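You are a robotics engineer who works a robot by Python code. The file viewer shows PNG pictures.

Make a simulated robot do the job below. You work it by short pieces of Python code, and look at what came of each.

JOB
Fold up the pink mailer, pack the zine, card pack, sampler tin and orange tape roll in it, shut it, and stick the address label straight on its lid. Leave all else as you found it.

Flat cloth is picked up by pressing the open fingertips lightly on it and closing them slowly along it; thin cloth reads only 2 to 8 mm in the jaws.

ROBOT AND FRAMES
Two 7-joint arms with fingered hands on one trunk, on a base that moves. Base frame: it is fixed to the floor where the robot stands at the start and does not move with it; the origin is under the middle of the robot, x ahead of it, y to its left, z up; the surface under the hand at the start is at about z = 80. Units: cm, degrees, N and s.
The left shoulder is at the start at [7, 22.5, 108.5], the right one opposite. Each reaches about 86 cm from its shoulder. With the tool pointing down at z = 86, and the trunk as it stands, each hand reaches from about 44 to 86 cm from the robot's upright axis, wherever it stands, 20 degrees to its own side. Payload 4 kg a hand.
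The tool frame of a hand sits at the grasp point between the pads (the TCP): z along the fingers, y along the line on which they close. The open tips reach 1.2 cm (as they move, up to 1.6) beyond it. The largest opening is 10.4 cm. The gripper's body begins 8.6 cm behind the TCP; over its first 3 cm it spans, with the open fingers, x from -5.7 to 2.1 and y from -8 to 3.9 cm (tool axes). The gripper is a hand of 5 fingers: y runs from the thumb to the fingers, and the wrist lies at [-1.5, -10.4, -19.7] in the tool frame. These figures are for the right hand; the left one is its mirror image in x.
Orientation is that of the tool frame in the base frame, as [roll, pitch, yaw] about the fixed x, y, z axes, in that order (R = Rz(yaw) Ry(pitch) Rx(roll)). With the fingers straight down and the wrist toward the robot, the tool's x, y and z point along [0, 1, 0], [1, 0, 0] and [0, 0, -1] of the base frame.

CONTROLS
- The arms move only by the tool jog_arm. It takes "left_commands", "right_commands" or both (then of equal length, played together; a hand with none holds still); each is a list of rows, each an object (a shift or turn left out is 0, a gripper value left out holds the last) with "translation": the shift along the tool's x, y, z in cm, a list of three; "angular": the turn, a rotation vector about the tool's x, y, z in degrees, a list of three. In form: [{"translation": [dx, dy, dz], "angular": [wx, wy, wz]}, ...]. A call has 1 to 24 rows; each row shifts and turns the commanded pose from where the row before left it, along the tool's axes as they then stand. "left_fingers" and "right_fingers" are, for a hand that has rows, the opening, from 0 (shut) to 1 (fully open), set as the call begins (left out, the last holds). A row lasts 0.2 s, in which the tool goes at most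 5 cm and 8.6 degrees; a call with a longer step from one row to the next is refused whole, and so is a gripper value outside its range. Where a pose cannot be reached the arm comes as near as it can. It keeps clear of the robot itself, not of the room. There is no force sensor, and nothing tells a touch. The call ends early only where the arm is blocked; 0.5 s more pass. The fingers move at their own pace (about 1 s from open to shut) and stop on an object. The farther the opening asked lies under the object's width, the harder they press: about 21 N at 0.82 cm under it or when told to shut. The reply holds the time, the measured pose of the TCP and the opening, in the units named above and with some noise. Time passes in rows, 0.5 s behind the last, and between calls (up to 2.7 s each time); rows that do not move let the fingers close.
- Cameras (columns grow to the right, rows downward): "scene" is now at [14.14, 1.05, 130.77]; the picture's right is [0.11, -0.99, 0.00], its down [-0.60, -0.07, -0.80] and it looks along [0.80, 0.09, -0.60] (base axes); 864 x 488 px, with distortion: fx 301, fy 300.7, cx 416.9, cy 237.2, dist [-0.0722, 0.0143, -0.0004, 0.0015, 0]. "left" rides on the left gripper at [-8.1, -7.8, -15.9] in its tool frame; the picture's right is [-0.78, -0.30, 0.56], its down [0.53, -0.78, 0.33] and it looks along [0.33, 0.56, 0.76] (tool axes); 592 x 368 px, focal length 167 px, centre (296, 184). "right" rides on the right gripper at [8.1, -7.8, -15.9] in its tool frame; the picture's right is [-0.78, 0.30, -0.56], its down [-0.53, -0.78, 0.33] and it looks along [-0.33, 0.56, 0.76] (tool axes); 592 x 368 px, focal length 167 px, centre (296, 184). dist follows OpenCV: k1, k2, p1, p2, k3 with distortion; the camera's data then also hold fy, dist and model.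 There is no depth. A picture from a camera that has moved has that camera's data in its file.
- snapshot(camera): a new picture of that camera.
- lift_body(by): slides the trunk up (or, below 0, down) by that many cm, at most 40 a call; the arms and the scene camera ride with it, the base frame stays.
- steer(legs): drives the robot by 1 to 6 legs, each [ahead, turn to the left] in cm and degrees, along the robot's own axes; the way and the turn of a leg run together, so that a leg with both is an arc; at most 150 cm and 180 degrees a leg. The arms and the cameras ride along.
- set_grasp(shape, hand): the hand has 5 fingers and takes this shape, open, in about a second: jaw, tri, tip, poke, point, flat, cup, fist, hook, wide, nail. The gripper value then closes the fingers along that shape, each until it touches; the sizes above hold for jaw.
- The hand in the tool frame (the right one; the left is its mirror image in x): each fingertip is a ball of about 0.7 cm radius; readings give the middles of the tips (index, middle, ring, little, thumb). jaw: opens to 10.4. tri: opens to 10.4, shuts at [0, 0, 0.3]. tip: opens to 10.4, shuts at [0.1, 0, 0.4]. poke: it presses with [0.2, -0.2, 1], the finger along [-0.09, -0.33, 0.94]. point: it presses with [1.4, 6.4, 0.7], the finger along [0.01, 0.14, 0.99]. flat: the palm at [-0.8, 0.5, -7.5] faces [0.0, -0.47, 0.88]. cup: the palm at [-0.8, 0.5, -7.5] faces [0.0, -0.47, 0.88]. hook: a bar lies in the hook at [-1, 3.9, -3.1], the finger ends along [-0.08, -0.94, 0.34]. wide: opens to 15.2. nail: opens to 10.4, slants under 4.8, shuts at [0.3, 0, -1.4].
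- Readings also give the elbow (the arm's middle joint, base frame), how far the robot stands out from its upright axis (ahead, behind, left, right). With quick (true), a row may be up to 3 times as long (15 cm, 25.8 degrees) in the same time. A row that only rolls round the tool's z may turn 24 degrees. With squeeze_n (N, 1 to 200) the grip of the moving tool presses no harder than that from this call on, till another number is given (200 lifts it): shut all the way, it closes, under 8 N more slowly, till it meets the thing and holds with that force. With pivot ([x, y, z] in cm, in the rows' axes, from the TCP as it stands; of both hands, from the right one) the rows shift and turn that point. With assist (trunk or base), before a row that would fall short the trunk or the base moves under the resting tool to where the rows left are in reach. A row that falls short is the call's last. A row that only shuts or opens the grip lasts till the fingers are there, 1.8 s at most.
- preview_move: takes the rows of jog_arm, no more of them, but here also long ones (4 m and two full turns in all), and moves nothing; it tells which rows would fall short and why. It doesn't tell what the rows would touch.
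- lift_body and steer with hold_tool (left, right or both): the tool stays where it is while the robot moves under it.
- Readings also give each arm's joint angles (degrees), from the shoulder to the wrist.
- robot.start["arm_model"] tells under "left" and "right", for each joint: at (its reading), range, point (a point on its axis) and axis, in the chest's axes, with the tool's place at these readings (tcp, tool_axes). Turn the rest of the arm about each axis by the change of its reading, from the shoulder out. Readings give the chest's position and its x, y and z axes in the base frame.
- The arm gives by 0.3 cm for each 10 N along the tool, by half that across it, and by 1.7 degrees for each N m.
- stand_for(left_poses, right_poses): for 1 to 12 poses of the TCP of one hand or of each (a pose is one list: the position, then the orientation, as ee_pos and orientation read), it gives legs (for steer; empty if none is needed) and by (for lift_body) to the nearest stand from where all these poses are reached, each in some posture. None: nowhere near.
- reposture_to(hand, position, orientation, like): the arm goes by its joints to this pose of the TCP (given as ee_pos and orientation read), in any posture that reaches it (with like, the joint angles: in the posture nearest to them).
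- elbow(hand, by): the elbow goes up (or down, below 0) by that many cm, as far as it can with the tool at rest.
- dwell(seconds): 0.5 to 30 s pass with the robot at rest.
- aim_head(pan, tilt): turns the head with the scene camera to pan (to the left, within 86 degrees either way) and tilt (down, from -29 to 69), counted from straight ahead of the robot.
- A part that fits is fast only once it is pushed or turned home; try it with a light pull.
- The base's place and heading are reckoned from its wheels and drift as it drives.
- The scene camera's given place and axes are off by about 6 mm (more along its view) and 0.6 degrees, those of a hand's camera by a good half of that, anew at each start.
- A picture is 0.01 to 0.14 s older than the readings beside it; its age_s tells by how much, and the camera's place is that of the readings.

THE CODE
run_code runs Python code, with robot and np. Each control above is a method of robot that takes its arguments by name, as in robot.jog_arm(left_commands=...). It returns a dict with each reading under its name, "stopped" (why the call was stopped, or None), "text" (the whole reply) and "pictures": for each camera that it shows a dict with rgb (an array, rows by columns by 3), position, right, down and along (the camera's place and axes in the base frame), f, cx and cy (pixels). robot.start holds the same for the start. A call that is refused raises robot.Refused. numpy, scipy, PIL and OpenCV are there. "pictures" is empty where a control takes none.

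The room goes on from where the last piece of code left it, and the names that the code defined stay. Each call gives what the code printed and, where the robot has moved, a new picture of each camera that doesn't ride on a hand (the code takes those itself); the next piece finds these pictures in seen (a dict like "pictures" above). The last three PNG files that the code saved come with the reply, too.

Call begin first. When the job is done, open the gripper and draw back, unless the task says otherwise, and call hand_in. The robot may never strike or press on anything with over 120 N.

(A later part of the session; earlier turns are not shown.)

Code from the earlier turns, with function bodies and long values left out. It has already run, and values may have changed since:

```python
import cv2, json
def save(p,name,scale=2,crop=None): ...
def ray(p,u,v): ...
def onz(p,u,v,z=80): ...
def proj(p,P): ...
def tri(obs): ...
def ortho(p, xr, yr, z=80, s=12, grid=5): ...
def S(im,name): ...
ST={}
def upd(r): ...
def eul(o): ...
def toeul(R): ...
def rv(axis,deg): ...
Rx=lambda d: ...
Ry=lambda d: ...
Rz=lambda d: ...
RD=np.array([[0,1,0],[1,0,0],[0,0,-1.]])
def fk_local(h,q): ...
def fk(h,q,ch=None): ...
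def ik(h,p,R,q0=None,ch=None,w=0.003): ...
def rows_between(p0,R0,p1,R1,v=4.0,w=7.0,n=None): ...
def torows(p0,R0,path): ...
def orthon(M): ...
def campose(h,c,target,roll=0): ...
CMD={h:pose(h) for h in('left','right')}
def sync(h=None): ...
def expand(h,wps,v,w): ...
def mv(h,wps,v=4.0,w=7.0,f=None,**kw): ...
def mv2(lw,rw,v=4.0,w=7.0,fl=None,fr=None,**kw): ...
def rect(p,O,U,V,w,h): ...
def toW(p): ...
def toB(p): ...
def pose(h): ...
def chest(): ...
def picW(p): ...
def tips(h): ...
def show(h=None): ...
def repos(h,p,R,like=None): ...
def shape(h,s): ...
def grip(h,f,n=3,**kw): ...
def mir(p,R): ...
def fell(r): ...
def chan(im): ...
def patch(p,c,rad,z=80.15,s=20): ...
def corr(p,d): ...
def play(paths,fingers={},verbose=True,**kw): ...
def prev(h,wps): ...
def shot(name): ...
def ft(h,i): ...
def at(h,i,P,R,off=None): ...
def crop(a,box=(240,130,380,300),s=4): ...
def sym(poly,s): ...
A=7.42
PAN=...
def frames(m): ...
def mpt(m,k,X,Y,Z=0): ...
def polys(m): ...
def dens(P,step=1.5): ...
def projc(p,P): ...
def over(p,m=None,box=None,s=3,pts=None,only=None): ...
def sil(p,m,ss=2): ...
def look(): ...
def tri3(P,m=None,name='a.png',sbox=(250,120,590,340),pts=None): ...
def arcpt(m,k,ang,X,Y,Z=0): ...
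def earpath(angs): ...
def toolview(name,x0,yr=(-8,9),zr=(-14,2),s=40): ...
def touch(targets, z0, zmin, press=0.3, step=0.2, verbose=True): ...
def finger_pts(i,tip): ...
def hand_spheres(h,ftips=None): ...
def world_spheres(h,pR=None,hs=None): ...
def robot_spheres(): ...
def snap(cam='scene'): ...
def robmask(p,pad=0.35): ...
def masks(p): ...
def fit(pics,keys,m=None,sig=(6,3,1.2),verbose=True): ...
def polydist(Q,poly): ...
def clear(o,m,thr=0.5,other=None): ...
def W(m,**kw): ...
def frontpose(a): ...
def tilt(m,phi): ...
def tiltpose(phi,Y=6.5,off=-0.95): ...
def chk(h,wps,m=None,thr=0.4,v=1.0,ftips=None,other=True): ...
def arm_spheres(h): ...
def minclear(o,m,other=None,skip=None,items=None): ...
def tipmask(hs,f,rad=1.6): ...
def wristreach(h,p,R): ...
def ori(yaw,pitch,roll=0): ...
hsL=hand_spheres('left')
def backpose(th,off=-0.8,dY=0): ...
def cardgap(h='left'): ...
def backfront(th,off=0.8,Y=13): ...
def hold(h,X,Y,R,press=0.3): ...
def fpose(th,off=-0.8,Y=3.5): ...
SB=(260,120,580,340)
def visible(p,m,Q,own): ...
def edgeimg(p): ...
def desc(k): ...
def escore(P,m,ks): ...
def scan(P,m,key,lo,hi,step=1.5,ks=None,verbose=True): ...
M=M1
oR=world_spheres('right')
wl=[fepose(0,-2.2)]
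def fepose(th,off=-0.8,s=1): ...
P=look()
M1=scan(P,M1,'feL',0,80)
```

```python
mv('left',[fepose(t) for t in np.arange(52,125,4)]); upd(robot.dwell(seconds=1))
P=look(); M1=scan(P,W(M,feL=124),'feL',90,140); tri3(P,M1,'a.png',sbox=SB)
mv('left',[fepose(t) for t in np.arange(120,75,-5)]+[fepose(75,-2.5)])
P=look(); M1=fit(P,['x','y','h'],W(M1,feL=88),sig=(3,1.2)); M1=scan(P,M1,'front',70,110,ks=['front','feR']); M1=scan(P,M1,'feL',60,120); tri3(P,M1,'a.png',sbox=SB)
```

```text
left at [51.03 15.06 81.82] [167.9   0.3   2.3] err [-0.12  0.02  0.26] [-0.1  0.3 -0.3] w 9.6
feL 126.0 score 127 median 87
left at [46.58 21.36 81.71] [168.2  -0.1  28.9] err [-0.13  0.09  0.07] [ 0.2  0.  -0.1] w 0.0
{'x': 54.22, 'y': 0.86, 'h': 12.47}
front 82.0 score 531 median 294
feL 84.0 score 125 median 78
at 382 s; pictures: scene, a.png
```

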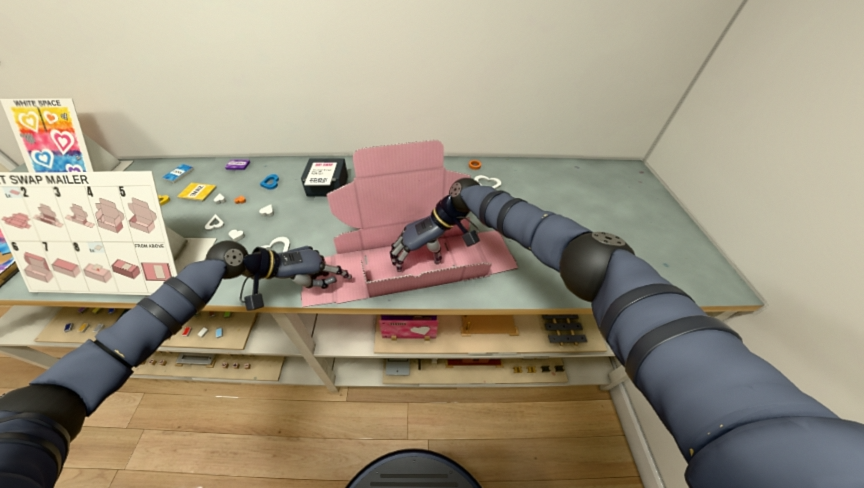

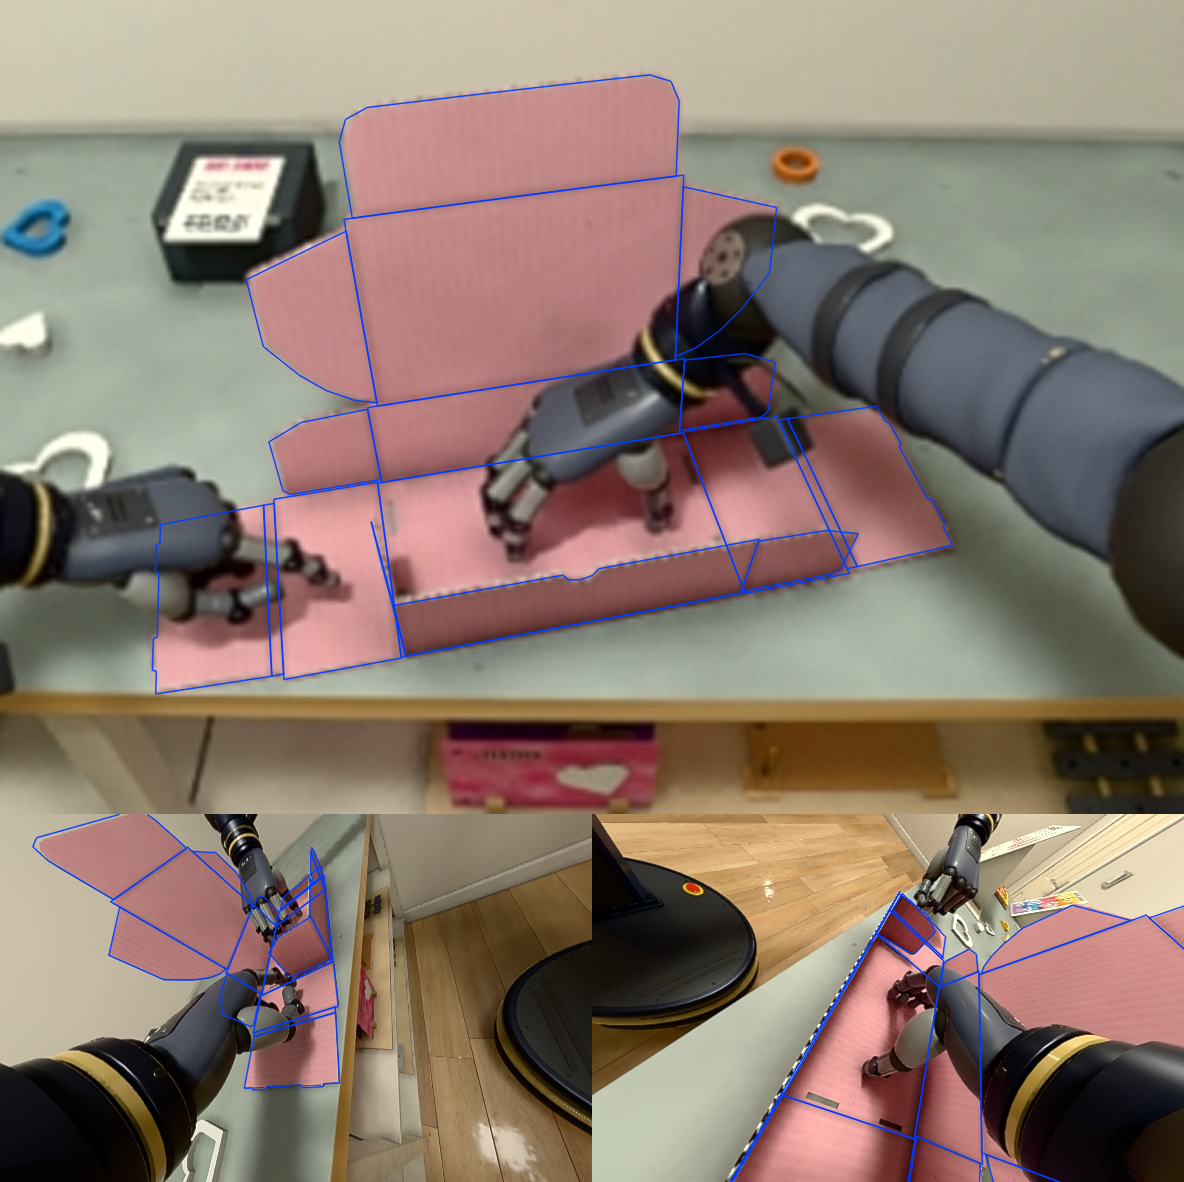

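```python
M=M1
mv2([(CMD['left'][0]+[0,2,5],)],[(CMD['right'][0]+[0,0,2],)],verbose=False)
r=upd(robot.lift_body(by=-12,hold_tool='both')); sync(); print(r['stopped'])
r=upd(robot.steer(legs=[[7,0]],hold_tool='both')); sync(); print(r['stopped'],chest()[0])
upd(robot.aim_head(pan=0,tilt=45))
P=look(); M=fit(P,['x','y','h','back','lid'],sig=(3,1.2)); RM=Rz(M['h']); RH=ori(90,0,0)
hold('right',-0.3,-2.5,RH); oR=world_spheres('right'); show()
def bepose(th,off=-0.8,s=1):
    h='left' if s>0 else 'right'
    R=ori(s*np.interp(th,[0,40,80,125],[-90,-85,-65,-50]),np.interp(th,[0,50,100],[25,20,10]),0)
    return at(h,0,arcpt(M,'be'+'RL'[s>0],th,A+3.6,s*(11.25+5.9),off),R)
for t in(0,15,30,60,90,110,125): print(t,clear(world_spheres('left',bepose(t),hsL),W(M,beL=t),0.8,oR),clear(oR,W(M,beL=t),1.5))
e=bepose(0,-1.8)
wl=[(e[0]+RM@[-6,5,2],e[1]),(e[0]+RM@[0,4,0.5],e[1]),e]
print(chk('left',wl),prev('left',wl+[bepose(t) for t in range(0,126,10)]))
print([ (w_[0]+w_[1]@[1.5,-10.4,-19.7]).round(0) for w_ in wl])
```

```text
None
None [  0.3   -0.13 110.5 ]
{'x': 54.49, 'y': 0.85, 'h': 12.56, 'back': 87.9, 'lid': -5.12}
touch {'right': ([53.02, 2.99, 81.04], 80.7, np.float64(-0.02))}
left [46.7  23.22 86.69] [168.3   0.   28.9] w 0.0 point q [ 29.1  70.2 -31.3 116.4  97.8 -53.6 -31.9] elb [ 14.91  52.96 100.9 ]
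right [54.7  -1.59 81.41] [ 179.8    0.1 -167.7] w 8.31 jaw q [ 78.8  23.7 -88.6  74.7 112.8 -62.8 -60.7] elb [ 37.71 -34.25 104.86]
0 {'beL:idx': 0.1} {'base:idx': 0.1, 'base:mid': 0.2, 'base:ring': 0.5, 'base:thumb': 0.0, 'table:idx': 0.3, 'table:mid': 0.5, 'table:ring': 0.7, 'table:thumb': 0.2}
15 {'beL:idx': 0.1} {'base:idx': 0.1, 'base:mid': 0.2, 'base:ring': 0.5, 'base:thumb': 0.0, 'table:idx': 0.3, 'table:mid': 0.5, 'table:ring': 0.7, 'table:thumb': 0.2}
30 {'beL:idx': 0.1} {'base:idx': 0.1, 'base:mid': 0.2, 'base:ring': 0.5, 'base:thumb': 0.0, 'table:idx': 0.3, 'table:mid': 0.5, 'table:ring': 0.7, 'table:thumb': 0.2}
60 {'beL:idx': 0.1} {'base:idx': 0.1, 'base:mid': 0.2, 'base:ring': 0.5, 'base:thumb': 0.0, 'table:idx': 0.3, 'table:mid': 0.5, 'table:ring': 0.7, 'table:thumb': 0.2}
90 {'beL:idx': 0.1} {'base:idx': 0.1, 'base:mid': 0.2, 'base:ring': 0.5, 'base:thumb': 0.0, 'table:idx': 0.3, 'table:mid': 0.5, 'table:ring': 0.7, 'table:thumb': 0.2}
110 {'feL:thumb': -0.1, 'beL:idx': 0.1} {'base:idx': 0.1, 'base:mid': 0.2, 'base:ring': 0.5, 'base:thumb': 0.0, 'table:idx': 0.3, 'table:mid': 0.5, 'table:ring': 0.7, 'table:thumb': 0.2}
125 {'feL:thumb': -0.8, 'beL:idx': 0.1} {'base:idx': 0.1, 'base:mid': 0.2, 'base:ring': 0.5, 'base:thumb': 0.0, 'table:idx': 0.3, 'table:mid': 0.5, 'table:ring': 0.7, 'table:thumb': 0.2}
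{} every row is in reach
[array([51., 47., 97.]), array([57., 47., 95.]), array([58., 43., 95.])]
at 391 s; pictures: scene
```

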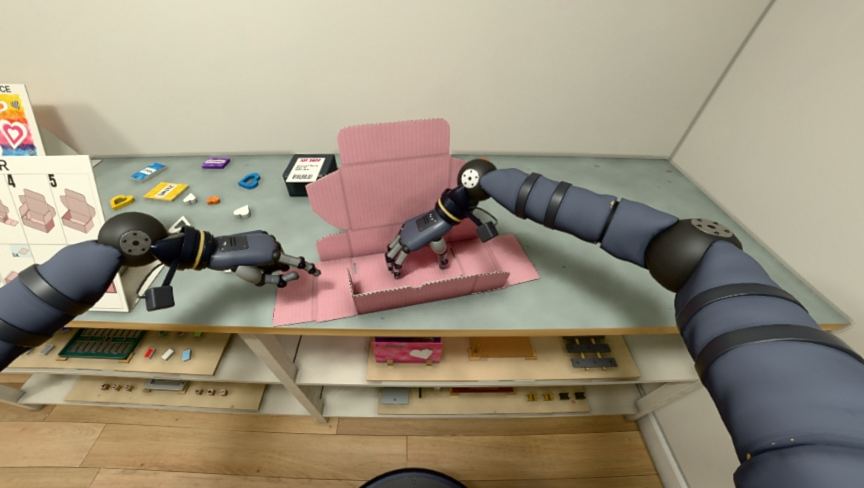

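```python
for z in(3.6,5.0):
  for yaw in(-60,-68,-76,-84):
    for pitch in(0,12,28):
        pR=at('left',0,arcpt(M,'beL',125,A+z,11.25+5.9,-0.8),ori(yaw,pitch,0))
        print(z,yaw,pitch,clear(world_spheres('left',pR,hsL),W(M,beL=125),0.8,oR))
```

```text
3.6 -60 0 {'feL:thumb': 0.1, 'beL:idx': -0.2}
3.6 -60 12 {'feL:thumb': 0.0, 'beL:idx': 0.1}
3.6 -60 28 {'feL:thumb': -0.2, 'beL:idx': 0.1}
3.6 -68 0 {'feL:thumb': 0.7, 'beL:idx': -0.2}
3.6 -68 12 {'feL:thumb': 0.6, 'beL:idx': 0.1}
3.6 -68 28 {'feL:thumb': 0.4, 'beL:idx': 0.1}
3.6 -76 0 {'beL:idx': -0.2, 'dL:lit': 0.1, 'dL:palm': 0.1}
3.6 -76 12 {'beL:idx': 0.0, 'dL:lit': 0.4, 'dL:palm': 0.5}
3.6 -76 28 {'beL:idx': 0.0}
3.6 -84 0 {'beL:idx': -0.2, 'dL:lit': -0.6, 'dL:palm': -0.8}
3.6 -84 12 {'beL:idx': 0.0, 'dL:lit': -0.5, 'dL:palm': -0.7}
3.6 -84 28 {'beL:idx': 0.0}
5.0 -60 0 {'beL:idx': -0.1}
5.0 -60 12 {'feL:thumb': 0.2, 'beL:idx': 0.1}
5.0 -60 28 {'feL:thumb': 0.0, 'beL:idx': 0.1}
5.0 -68 0 {'beL:idx': -0.1}
5.0 -68 12 {'beL:idx': 0.1}
5.0 -68 28 {'feL:thumb': 0.6, 'beL:idx': 0.1}
5.0 -76 0 {'beL:idx': -0.1, 'dL:lit': 0.2, 'dL:palm': 0.2}
5.0 -76 12 {'beL:idx': 0.0, 'dL:lit': 0.5, 'dL:palm': 0.5}
5.0 -76 28 {'beL:idx': 0.0}
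5.0 -84 0 {'beL:idx': -0.1, 'dL:lit': -0.5, 'dL:palm': -0.6}
5.0 -84 12 {'beL:idx': 0.0, 'dL:lit': -0.4, 'dL:palm': -0.6}
5.0 -84 28 {'beL:idx': 0.0, 'dL:lit': 0.5}
at 391 s; pictures: none, as the robot has not moved
```

```python
def bepose(th,off=-0.8,s=1):
    h='left' if s>0 else 'right'
    R=ori(s*np.interp(th,[0,40,80,125],[-90,-85,-78,-77]),27,0)
    return at(h,0,arcpt(M,'be'+'RL'[s>0],th,A+3.8,s*(11.25+5.9),off),R)
e=bepose(0,-1.8)
wl=[(e[0]+RM@[-5,3,2],e[1]),(e[0]+RM@[0,3,0.5],e[1]),e]
print(chk('left',wl))
for t in(0,30,60,90,110,125): print(t,clear(world_spheres('left',bepose(t),hsL),W(M,beL=t),0.6,oR))
mv('left',wl[:1],v=2.5,verbose=False); print(cardgap()); mv('left',wl[1:],v=2,verbose=False); print(cardgap())
mv('left',[bepose(t) for t in np.arange(0,125,4)]); upd(robot.dwell(seconds=1))
P=look(); M1=scan(P,W(M,beL=124),'beL',90,140); SB=(250,110,590,340); tri3(P,M1,'a.png',sbox=SB)
mv('left',[bepose(t) for t in np.arange(120,70,-5)]+[bepose(70,-2.5)])
P=look(); M1=fit(P,['x','y','h','back'],W(M1,beL=88),sig=(3,1.2)); M1=scan(P,M1,'beL',60,120); M1=scan(P,M1,'feL',60,120); tri3(P,M1,'a.png',sbox=SB)
```

```text
{}
0 {'beL:idx': 0.1}
30 {'beL:idx': 0.1}
60 {'beL:idx': 0.1}
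90 {'beL:idx': 0.1}
110 {'beL:idx': 0.1}
125 {'beL:idx': 0.0}
7.5
9.3
left at [53.67 15.6  81.33] [152.7   0.   25.3] err [-0.    0.18  0.02] [-0.3 -0.1 -0.2] w 9.6
beL 90.0 score 58 median 45
left at [52.93 22.41 81.4 ] [152.7  -0.1  23. ] err [-0.1   0.07  0.12] [-0.2 -0.2  0.2] w 9.6
{'x': 54.15, 'y': 0.54, 'h': 14.03, 'back': 92.39}
beL 90.0 score 127 median 82
feL 82.5 score 157 median 109
at 405 s; pictures: scene, a.png
```

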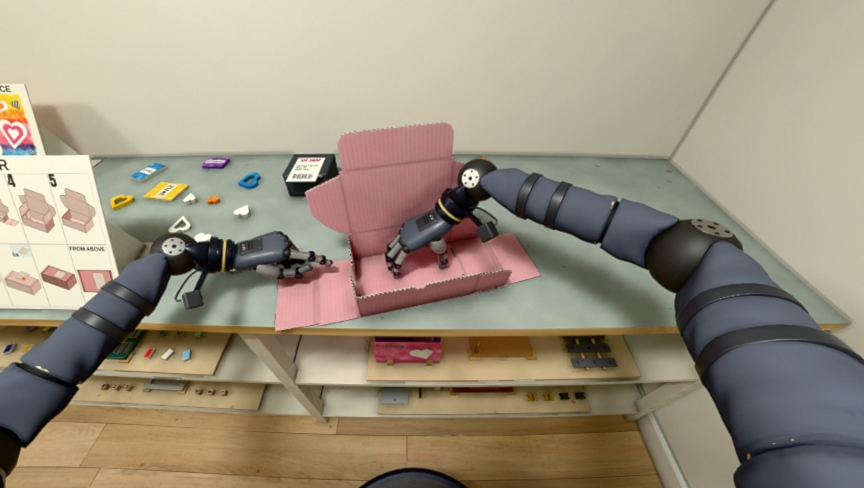

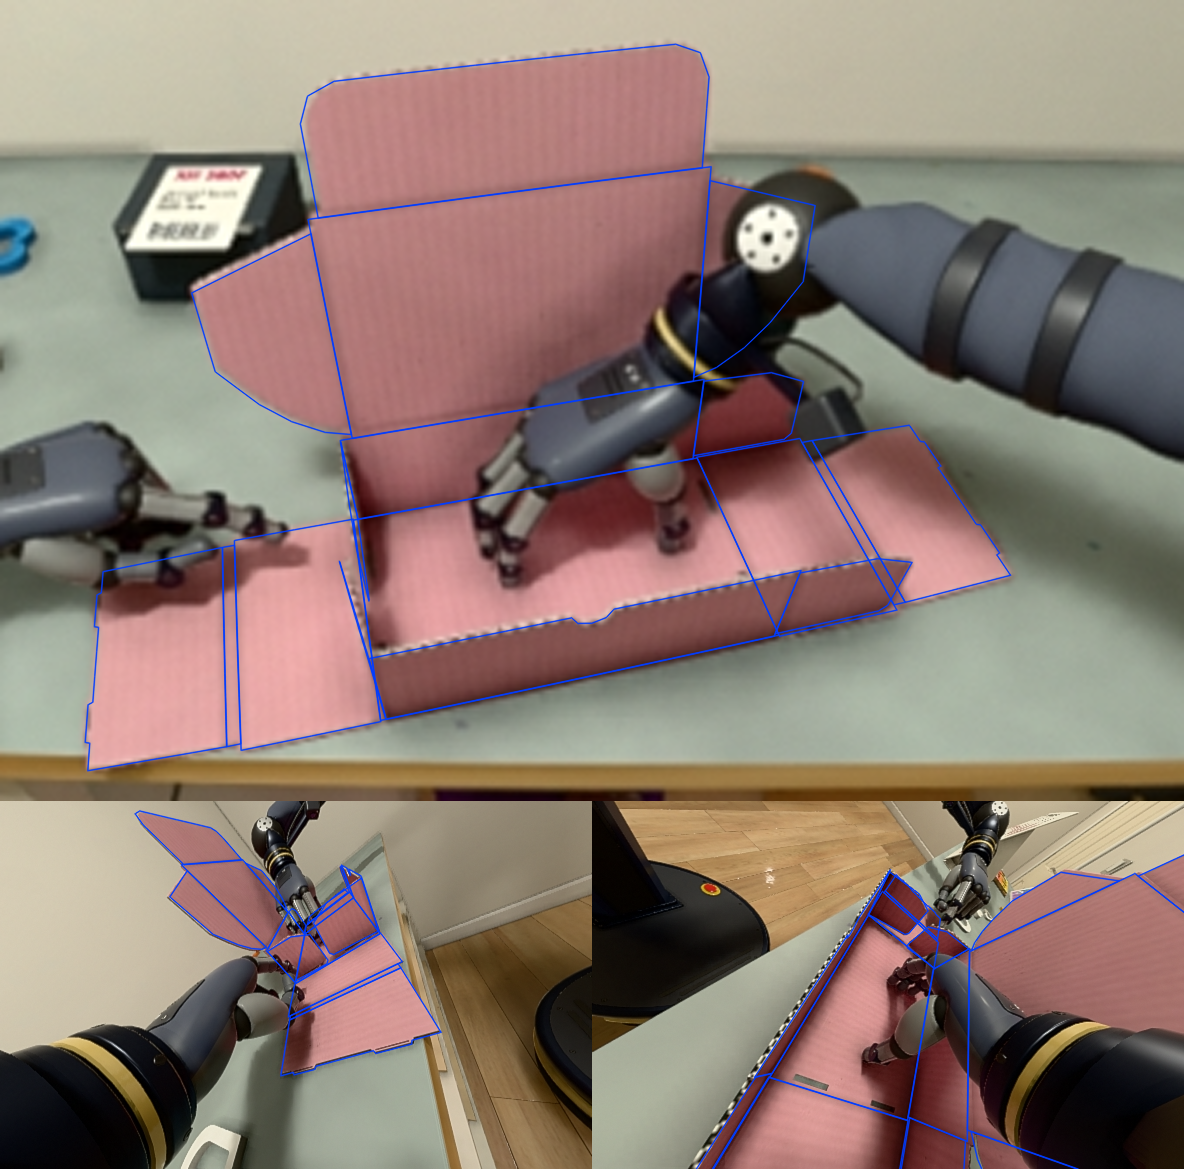

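```python
M=M1; RM=Rz(M['h'])
wr=[(CMD['right'][0]+[0,0,12],),(np.array([48,-24,98.]),Rz(60)@RD)]
print(chk('right',wr))
mv2([(CMD['left'][0]+[0,1,12],),(np.array([46,16,96.]),ori(-20,0,0))],wr,v=3,verbose=False)
shape('left','jaw'); grip('left',0.5,verbose=False)
r=upd(robot.steer(legs=[[-9,0]],hold_tool='both')); sync(); print(r['stopped'],chest()[0])
upd(robot.aim_head(pan=0,tilt=42))
P=look(); M=fit(P,['x','y','h','back','lid'],sig=(3,1.2)); M=scan(P,M,'front',70,110,ks=['front','feR']); RM=Rz(M['h'])
Rp=ori(0,90-M['front'],0); pp=mpt(M,'front',-A-5.2,3.5)
wl=[(pp+[0,0,6],Rp),(pp,Rp)]
print(chk('left',wl),prev('left',wl)); mv('left',wl,v=2.5)
r=grip('left',0.0,n=5,squeeze_n=12); print(ST['left_fingertips'])
P=look(); M=fit(P,['x','y','h'],sig=(3,1.2)); tri3(P,M,'a.png',sbox=SB)
```

```text
{}
None [ -8.59  -0.13 110.49]
{'x': 53.9, 'y': 0.42, 'h': 13.84, 'back': 89.29, 'lid': -1.81}
front 83.5 score 579 median 314
{} every row is in reach
left at [45.33  1.98 85.46] [173.5   0.2 103.7] err [0.04 0.08 0.14] [-0.2 -0.  -0.1] w 5.19
left at [45.34  1.98 85.46] [173.5   0.2 103.7] err [0.05 0.08 0.14] [-0.2 -0.  -0.1] w 0.0
[[-0.73, 0.44, 0.45], [1.11, 0.44, 0.21], [2.77, 0.28, -0.1], [4.26, 0.15, -1.2], [-0.09, -0.88, 0.33]]
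{'x': 53.87, 'y': 0.8, 'h': 17.9}
at 421 s; pictures: scene, a.png
```

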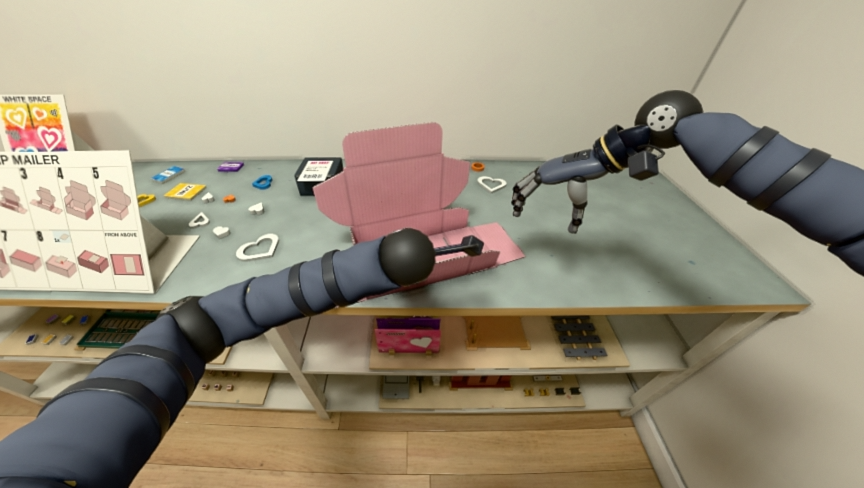

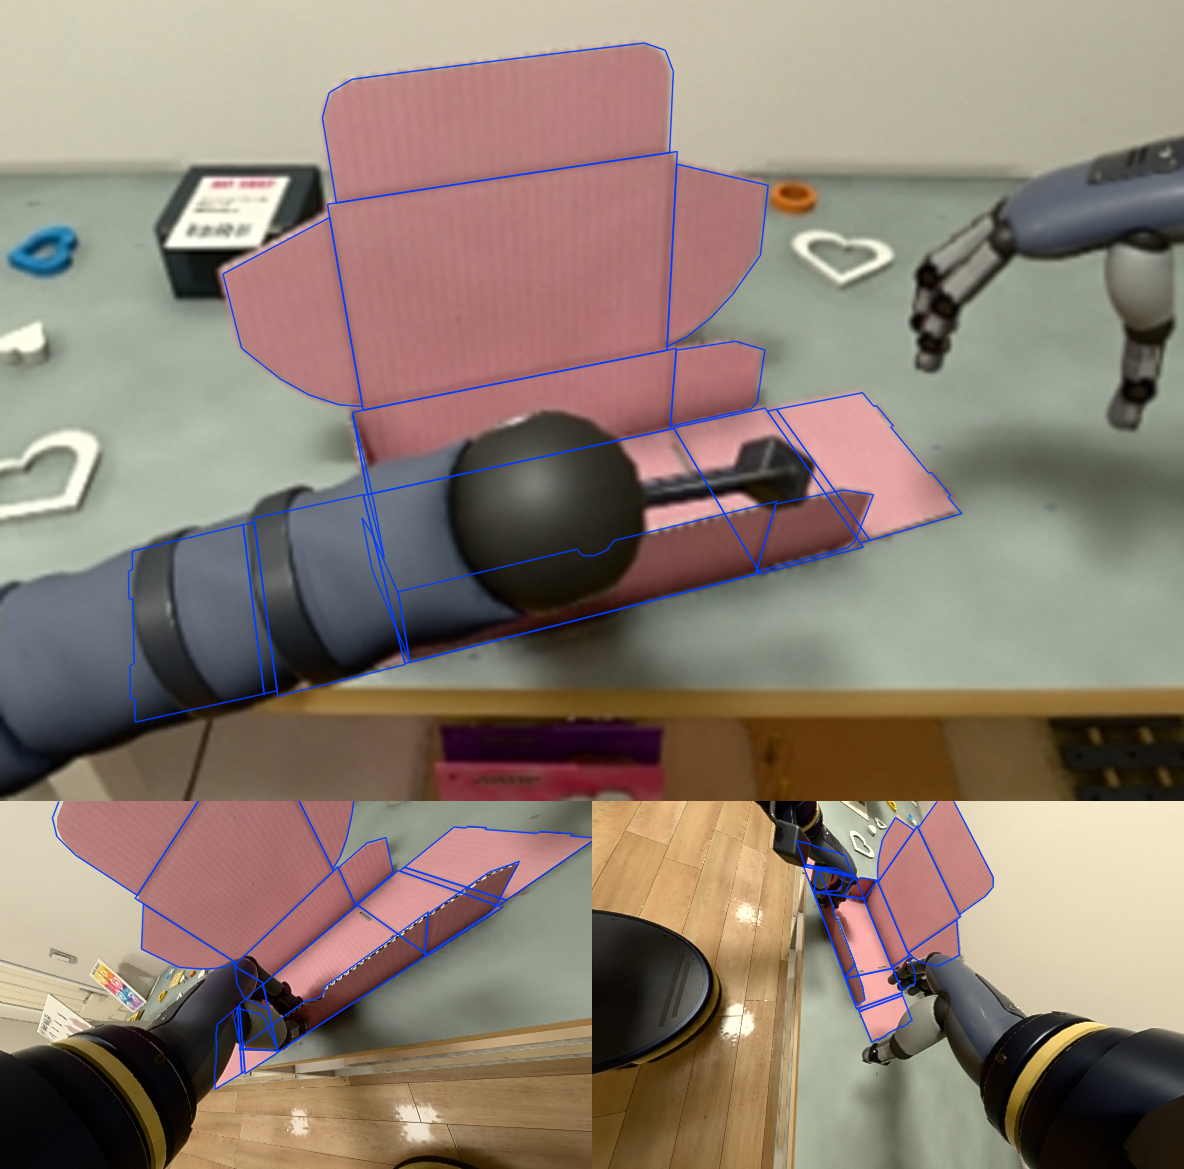

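```python
def carry(h,x,y,hd,v=1.0,w=2.0,dz=0):
    global M
    p,R=CMD[h]; Q=Rz(hd-M['h']); c0=np.array([M['x'],M['y'],0]); c1=np.array([x,y,0])
    w_=[(c1+Q@(p-c0)+[0,0,dz],Q@R)]
    t=prev(h,w_); print(t)
    if 'short' in t: return
    mv(h,w_,v=v,w=w); M=W(M,x=x,y=y,h=hd)
carry('left',46.3,-4,0)
P=look(); M=fit(P,['x','y','h','back'],sig=(6,3,1.2)); tri3(P,M,'a.png',sbox=(250,110,620,360)); show('left')
```

```text
every row is in reach
left at [38.45 -0.34 85.39] [173.3   0.2  86.4] err [-0.02 -0.03  0.07] [-0.2 -0.2  0.5] w 0.0
{'x': 47.0, 'y': -2.48, 'h': 9.71, 'back': 89.56}
left [38.45 -0.34 85.39] [173.3   0.2  86.4] w 0.0 jaw q [  58.5   20.2  -73.   121.6   21.2 -103.1   76.4] elb [25.61 31.5  94.45]
at 423 s; pictures: scene, a.png
```

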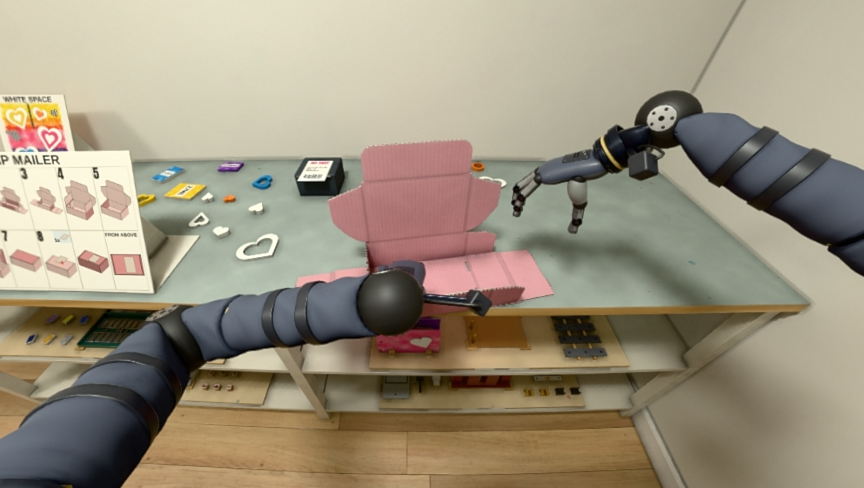

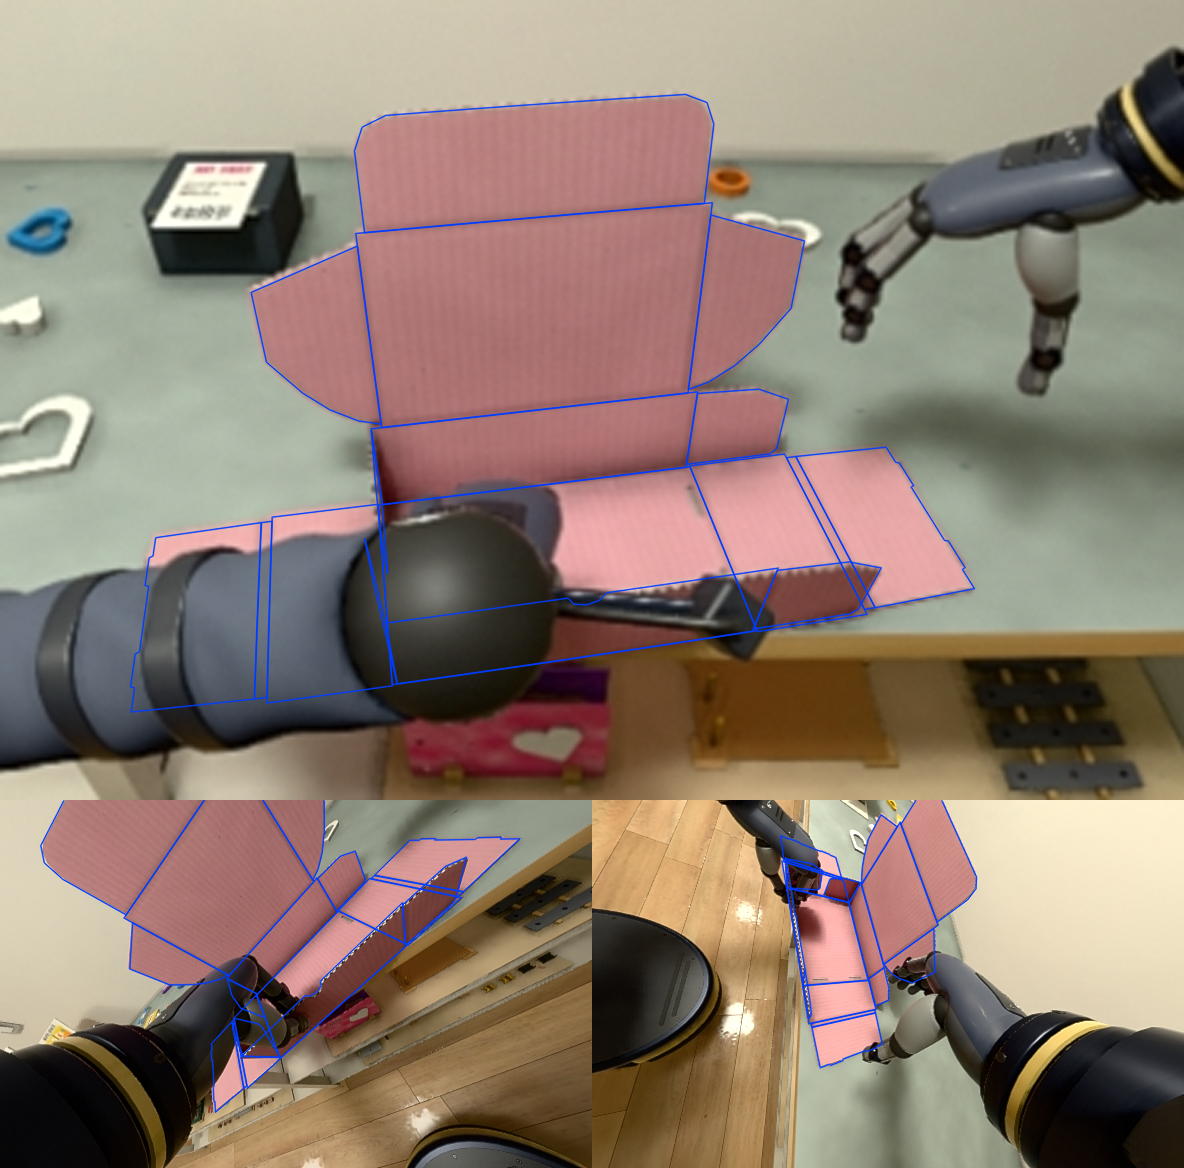

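```python
carry('left',46.5,-4,-0.5)
P=look(); M=fit(P,['x','y','h','back'],sig=(6,3,1.2))
if abs(M['h'])>2.5:
    carry('left',46.5,-4,-0.5)
    P=look(); M=fit(P,['x','y','h','back'],sig=(6,3,1.2))
grip('left',0.5,n=4,squeeze_n=200,verbose=False)
mv('left',[(CMD['left'][0]+[0,0,10],)],v=2.5,verbose=False)
RM=Rz(M['h'])
w=[(mpt(M,'base',-0.3,2.5,15),ori(-90,0,0))]; print(chk('left',w),prev('left',w)); mv('left',w)
P=look(); M=fit(P,['x','y','h','back','lid'],sig=(3,1.2)); M=scan(P,M,'front',70,110,ks=['front','feR']);M=scan(P,M,'beL',60,120); M=scan(P,M,'feL',60,120); RM=Rz(M['h'])
SB=(260,120,620,360); tri3(P,M,'a.png',sbox=SB)
```

```text
every row is in reach
left at [38.48 -0.45 85.43] [173.5  -0.2  75.8] err [-0.01 -0.09  0.11] [ 0.2 -0.   0.1] w 0.0
{'x': 46.15, 'y': -4.21, 'h': -1.56, 'back': 88.19}
{} every row is in reach
left at [45.85 -1.64 95.32] [179.9   0.   -1.8] err [-0.07  0.06  0.17] [-0.1  0.  -0.2] w 5.14
{'x': 46.24, 'y': -4.13, 'h': -1.44, 'back': 88.22, 'lid': -1.23}
front 85.0 score 655 median 427
beL 93.0 score 193 median 117
feL 85.5 score 191 median 126
at 431 s; pictures: scene, a.png
```

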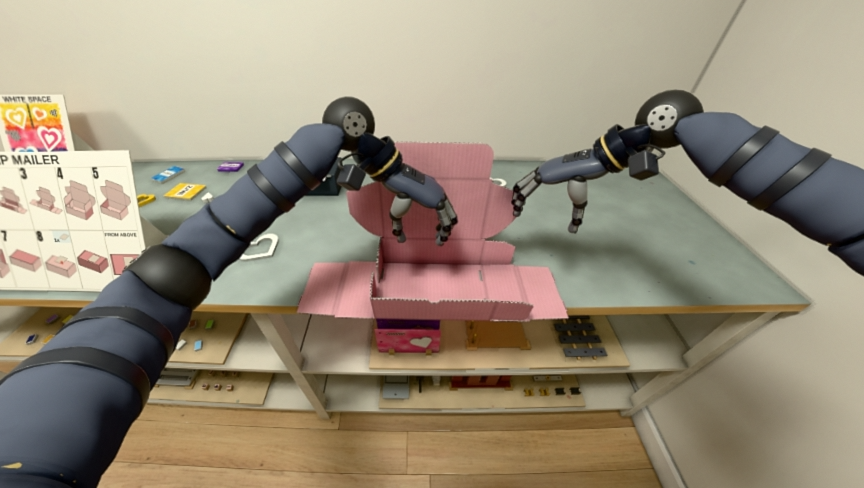

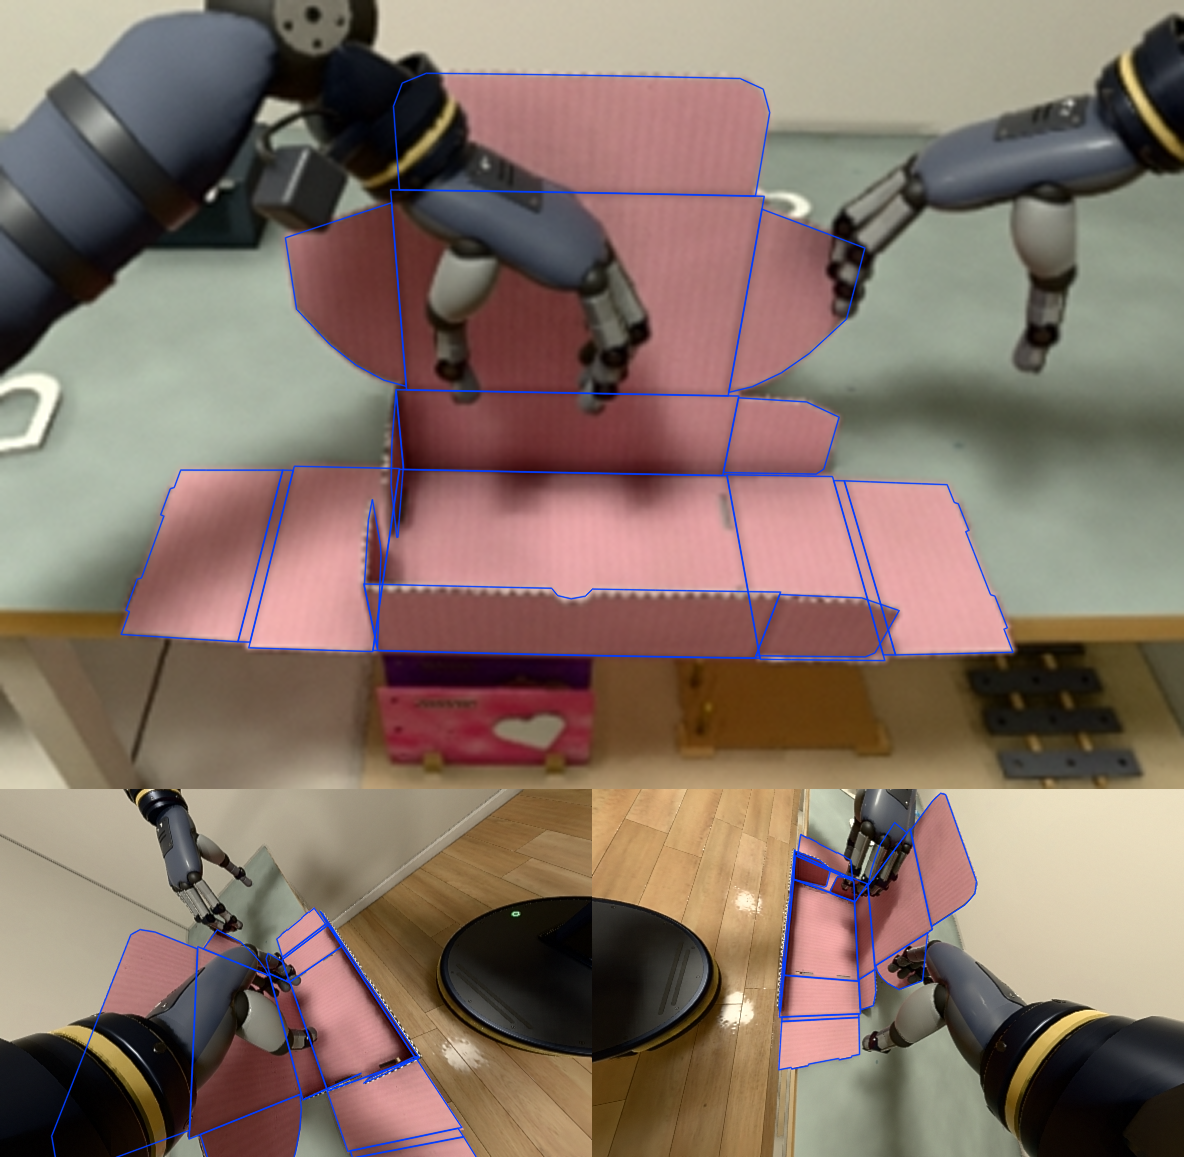

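```python
grip('left',1.0,verbose=False); shape('right','point')
hold('left',-0.6,2.6,ori(-90,0,0),press=0.35); print(tips('left')[:,2])
oL=world_spheres('left'); hsR=hand_spheres('right'); print(clear(oL,M,1.0))
e=fepose(0,-2.2,-1)
wr=[(e[0]+RM@[-1,-3,10],e[1]),e]
print(chk('right',wr),prev('right',wr+[fepose(t,s=-1) for t in range(0,126,10)]))
for t in(0,30,60,90,110,125): print(t,clear(world_spheres('right',fepose(t,s=-1),hsR),W(M,feR=t),0.6,oL))
```

```text
touch {'left': ([44.8, -7.28, 81.0], 80.5, np.float64(0.12))}
[81.   80.94 81.32 83.19 80.89]
{'base:idx': 0.1, 'base:mid': 0.0, 'base:ring': 0.4, 'base:thumb': -0.2, 'table:idx': 0.3, 'table:mid': 0.2, 'table:ring': 0.6, 'table:thumb': 0.0}
{} right hand would fall short: row 1, 2 (row 1: joint 4 at its end (1 is at the shoulder); short by 0.7 cm and 1.0 degrees; another posture of the arm reaches the last pose; with assist the robot looks for a place from which the rows are in reach)
0 {'feR:idx': -0.1}
30 {'feR:idx': -0.1}
60 {'feR:idx': -0.0}
90 {'feR:idx': 0.0}
110 {'feR:idx': 0.0}
125 {'feR:idx': 0.0}
at 438 s; pictures: scene
```

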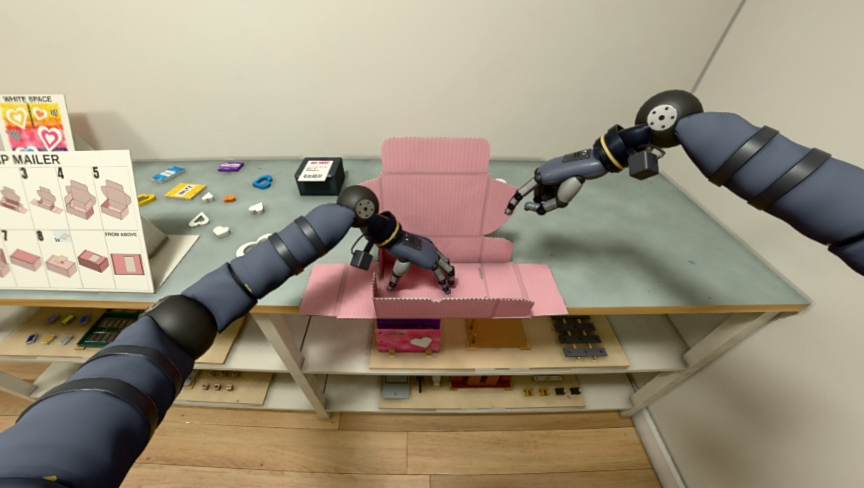

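```python
def fepose(th,off=-0.8,s=1):
    h='left' if s>0 else 'right'
    R=ori(s*np.interp(th,[0,60,125],[-60,-75,-100]),12,0)
    return at(h,0,arcpt(M,'fe'+'RL'[s>0],th,-A-2.6,s*(11.25+5.9),off),R)
e=fepose(0,-2.2,-1)
wr=[(e[0]+RM@[0,-3,9],e[1]),e]
t=prev('right',wr+[fepose(t,s=-1) for t in range(0,126,10)]); print(chk('right',wr),t)
for a in(0,30,60): print(a,clear(world_spheres('right',fepose(a,s=-1),hsR),W(M,feR=a),0.6,oL))
if 'short' not in t:
    mv('right',wr,v=3,verbose=False)
    mv('right',[fepose(a,s=-1) for a in np.arange(0,125,4)]); upd(robot.dwell(seconds=1.5))
    mv('right',[fepose(a,s=-1) for a in np.arange(120,75,-5)]+[fepose(75,-2.5,-1)])
    P=look(); M1=fit(P,['x','y','h'],W(M,feR=88),sig=(3,1.2)); M1=scan(P,M1,'front',70,110,ks=['front']); M1=scan(P,M1,'feR',60,120); tri3(P,M1,'a.png',sbox=SB)
```

```text
{} every row is in reach
0 {'feR:idx': -0.2}
30 {'feR:idx': -0.1}
60 {'feR:idx': -0.0}
right at [ 45.97 -18.48  81.77] [ 168.     0.1 -172.1] err [ 0.02  0.01 -0.13] [ 0.  -0.1 -0.3] w 9.6
right at [ 43.48 -25.61  81.87] [167.9   0.  169.2] err [-0.03 -0.07  0.  ] [ 0.1 -0.  -0.1] w 9.57
{'x': 46.73, 'y': -4.68, 'h': 1.66}
front 82.0 score 355 median 171
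feR 100.5 score 88 median 64
at 453 s; pictures: scene, a.png
```

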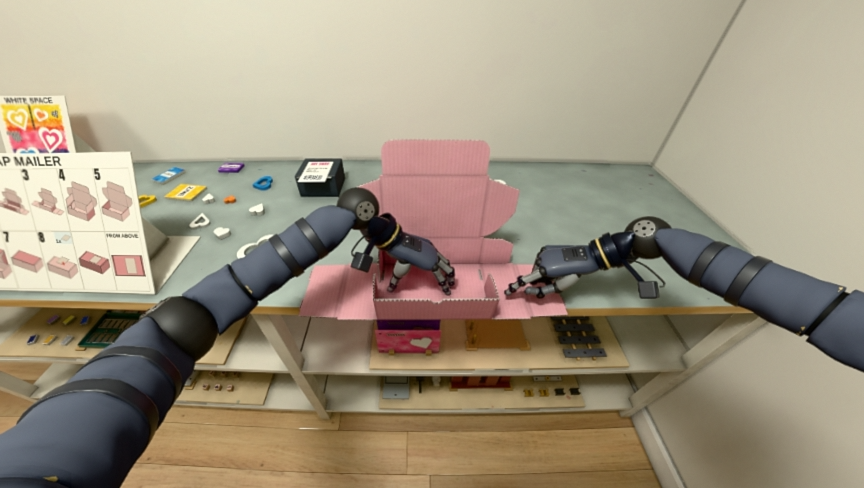

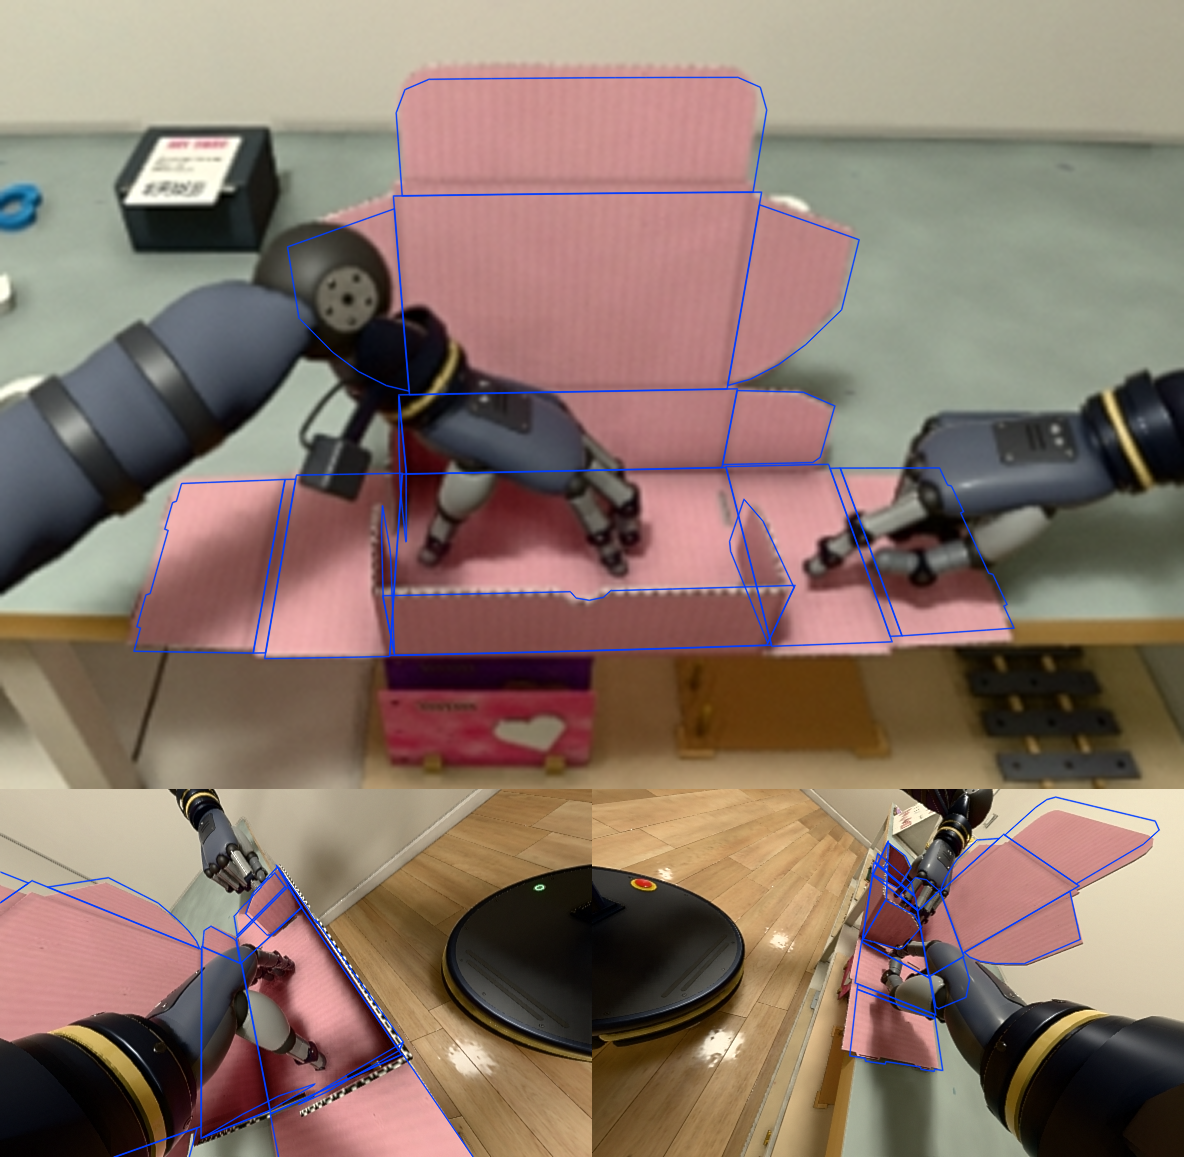

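```python
def full(P,m,ears=('feL','beL','feR','beR'),extra=()):
    m=fit(P,['x','y','h','back','lid']+list(extra),m,sig=(3,1.2))
    m=scan(P,m,'front',70,105,ks=['front'])
    for k in ears: m=scan(P,m,k,65,120)
    return m
M=full(P,W(M,feR=95),('feR',)); RM=Rz(M['h']); print(clear(world_spheres('left'),M,1.0))
e=bepose(0,-1.8,-1)
wr=[(CMD['right'][0]+[0,-4,1],),(e[0]+RM@[0,-3,0.5],e[1]),e]
t=prev('right',wr+[bepose(a,s=-1) for a in range(0,126,10)]); print(chk('right',wr),t)
for a in(0,30,60,90,125): print(a,clear(world_spheres('right',bepose(a,s=-1),hsR),W(M,beR=a),0.6,oL))
if 'short' not in t:
    mv('right',wr,v=2.5,verbose=False)
    mv('right',[bepose(a,s=-1) for a in np.arange(0,121,4)]); upd(robot.dwell(seconds=1))
    mv('right',[bepose(a,s=-1) for a in np.arange(116,70,-5)]+[bepose(70,-2.5,-1)])
    P=look(); M1=full(P,W(M,beR=88)); tri3(P,M1,'a.png',sbox=SB)
```

```text
{'x': 46.37, 'y': -4.47, 'h': 0.39, 'back': 83.24, 'lid': -0.35}
front 83.5 score 443 median 252
feR 95.0 score 121 median 83
{'base:idx': 0.1, 'base:mid': 0.1, 'base:ring': 0.5, 'base:thumb': -0.0, 'table:idx': 0.4, 'table:mid': 0.3, 'table:ring': 0.7, 'table:thumb': 0.2}
{} right hand would fall short: row 2, 3, 4, 5 (row 2: the arm is stretched; short by 3.2 cm and 4.0 degrees; another posture of the arm reaches the last pose; with assist the robot looks for a place from which the rows are in reach)
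0 {'beR:idx': -0.1}
30 {'beR:idx': -0.1}
60 {'beR:idx': -0.1}
90 {'beR:idx': -0.1}
125 {'beR:idx': -0.1}
at 453 s; pictures: scene
```

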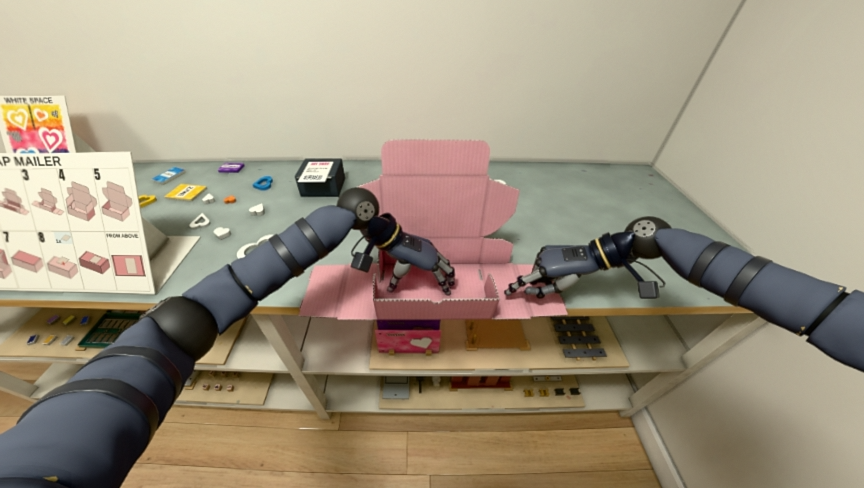

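```python
def drive(d,turn=0):
    r=upd(robot.steer(legs=[[d,turn]],hold_tool='both')); sync(); print('drive',r['stopped'],chest()[0])
mv('left',[(CMD['left'][0]+[0,0,1.8],)],verbose=False); drive(7)
upd(robot.aim_head(pan=-3,tilt=47)); SB=(240,110,600,360)
P=look(); M=full(P,M,()); RM=Rz(M['h'])
hold('left',-0.6,2.6,ori(-90,0,0),press=0.35); oL=world_spheres('left')
e=bepose(0,-1.8,-1)
wr=[(CMD['right'][0]+[0,-4,1],),(e[0]+RM@[0,-3,0.5],e[1]),e]
t=prev('right',wr+[bepose(a,s=-1) for a in range(0,126,10)]); print(chk('right',wr),t)
if 'short' not in t:
    mv('right',wr,v=2.5,verbose=False)
    mv('right',[bepose(a,s=-1) for a in np.arange(0,121,4)]); upd(robot.dwell(seconds=1))
    mv('right',[bepose(a,s=-1) for a in np.arange(116,70,-5)]+[bepose(70,-2.5,-1)])
    P=look(); M1=full(P,W(M,beR=88)); tri3(P,M1,'a.png',sbox=SB)
```

```text
drive None [ -1.66  -0.16 110.93]
{'x': 46.61, 'y': -4.5, 'h': 0.19, 'back': 83.35, 'lid': 0.24}
front 82.0 score 418 median 243
touch {'left': ([45.28, -7.7, 81.14], 80.7, np.float64(0.07))}
{} every row is in reach
right at [ 49.12 -19.12  81.81] [153.2   0.1 167.2] err [-0.07 -0.04  0.06] [-0.2 -0.1 -0.1] w 9.6
right at [ 50.05 -25.78  81.76] [153.1   0.3 169.6] err [-0.19  0.03  0.13] [-0.2 -0.3 -0.3] w 9.61
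{'x': 46.64, 'y': -4.44, 'h': -0.02, 'back': 89.5, 'lid': -0.6}
front 83.5 score 386 median 205
feL 83.0 score 127 median 99
beL 90.5 score 109 median 56
feR 95.0 score 124 median 79
beR 90.5 score 93 median 63
at 473 s; pictures: scene, a.png
```

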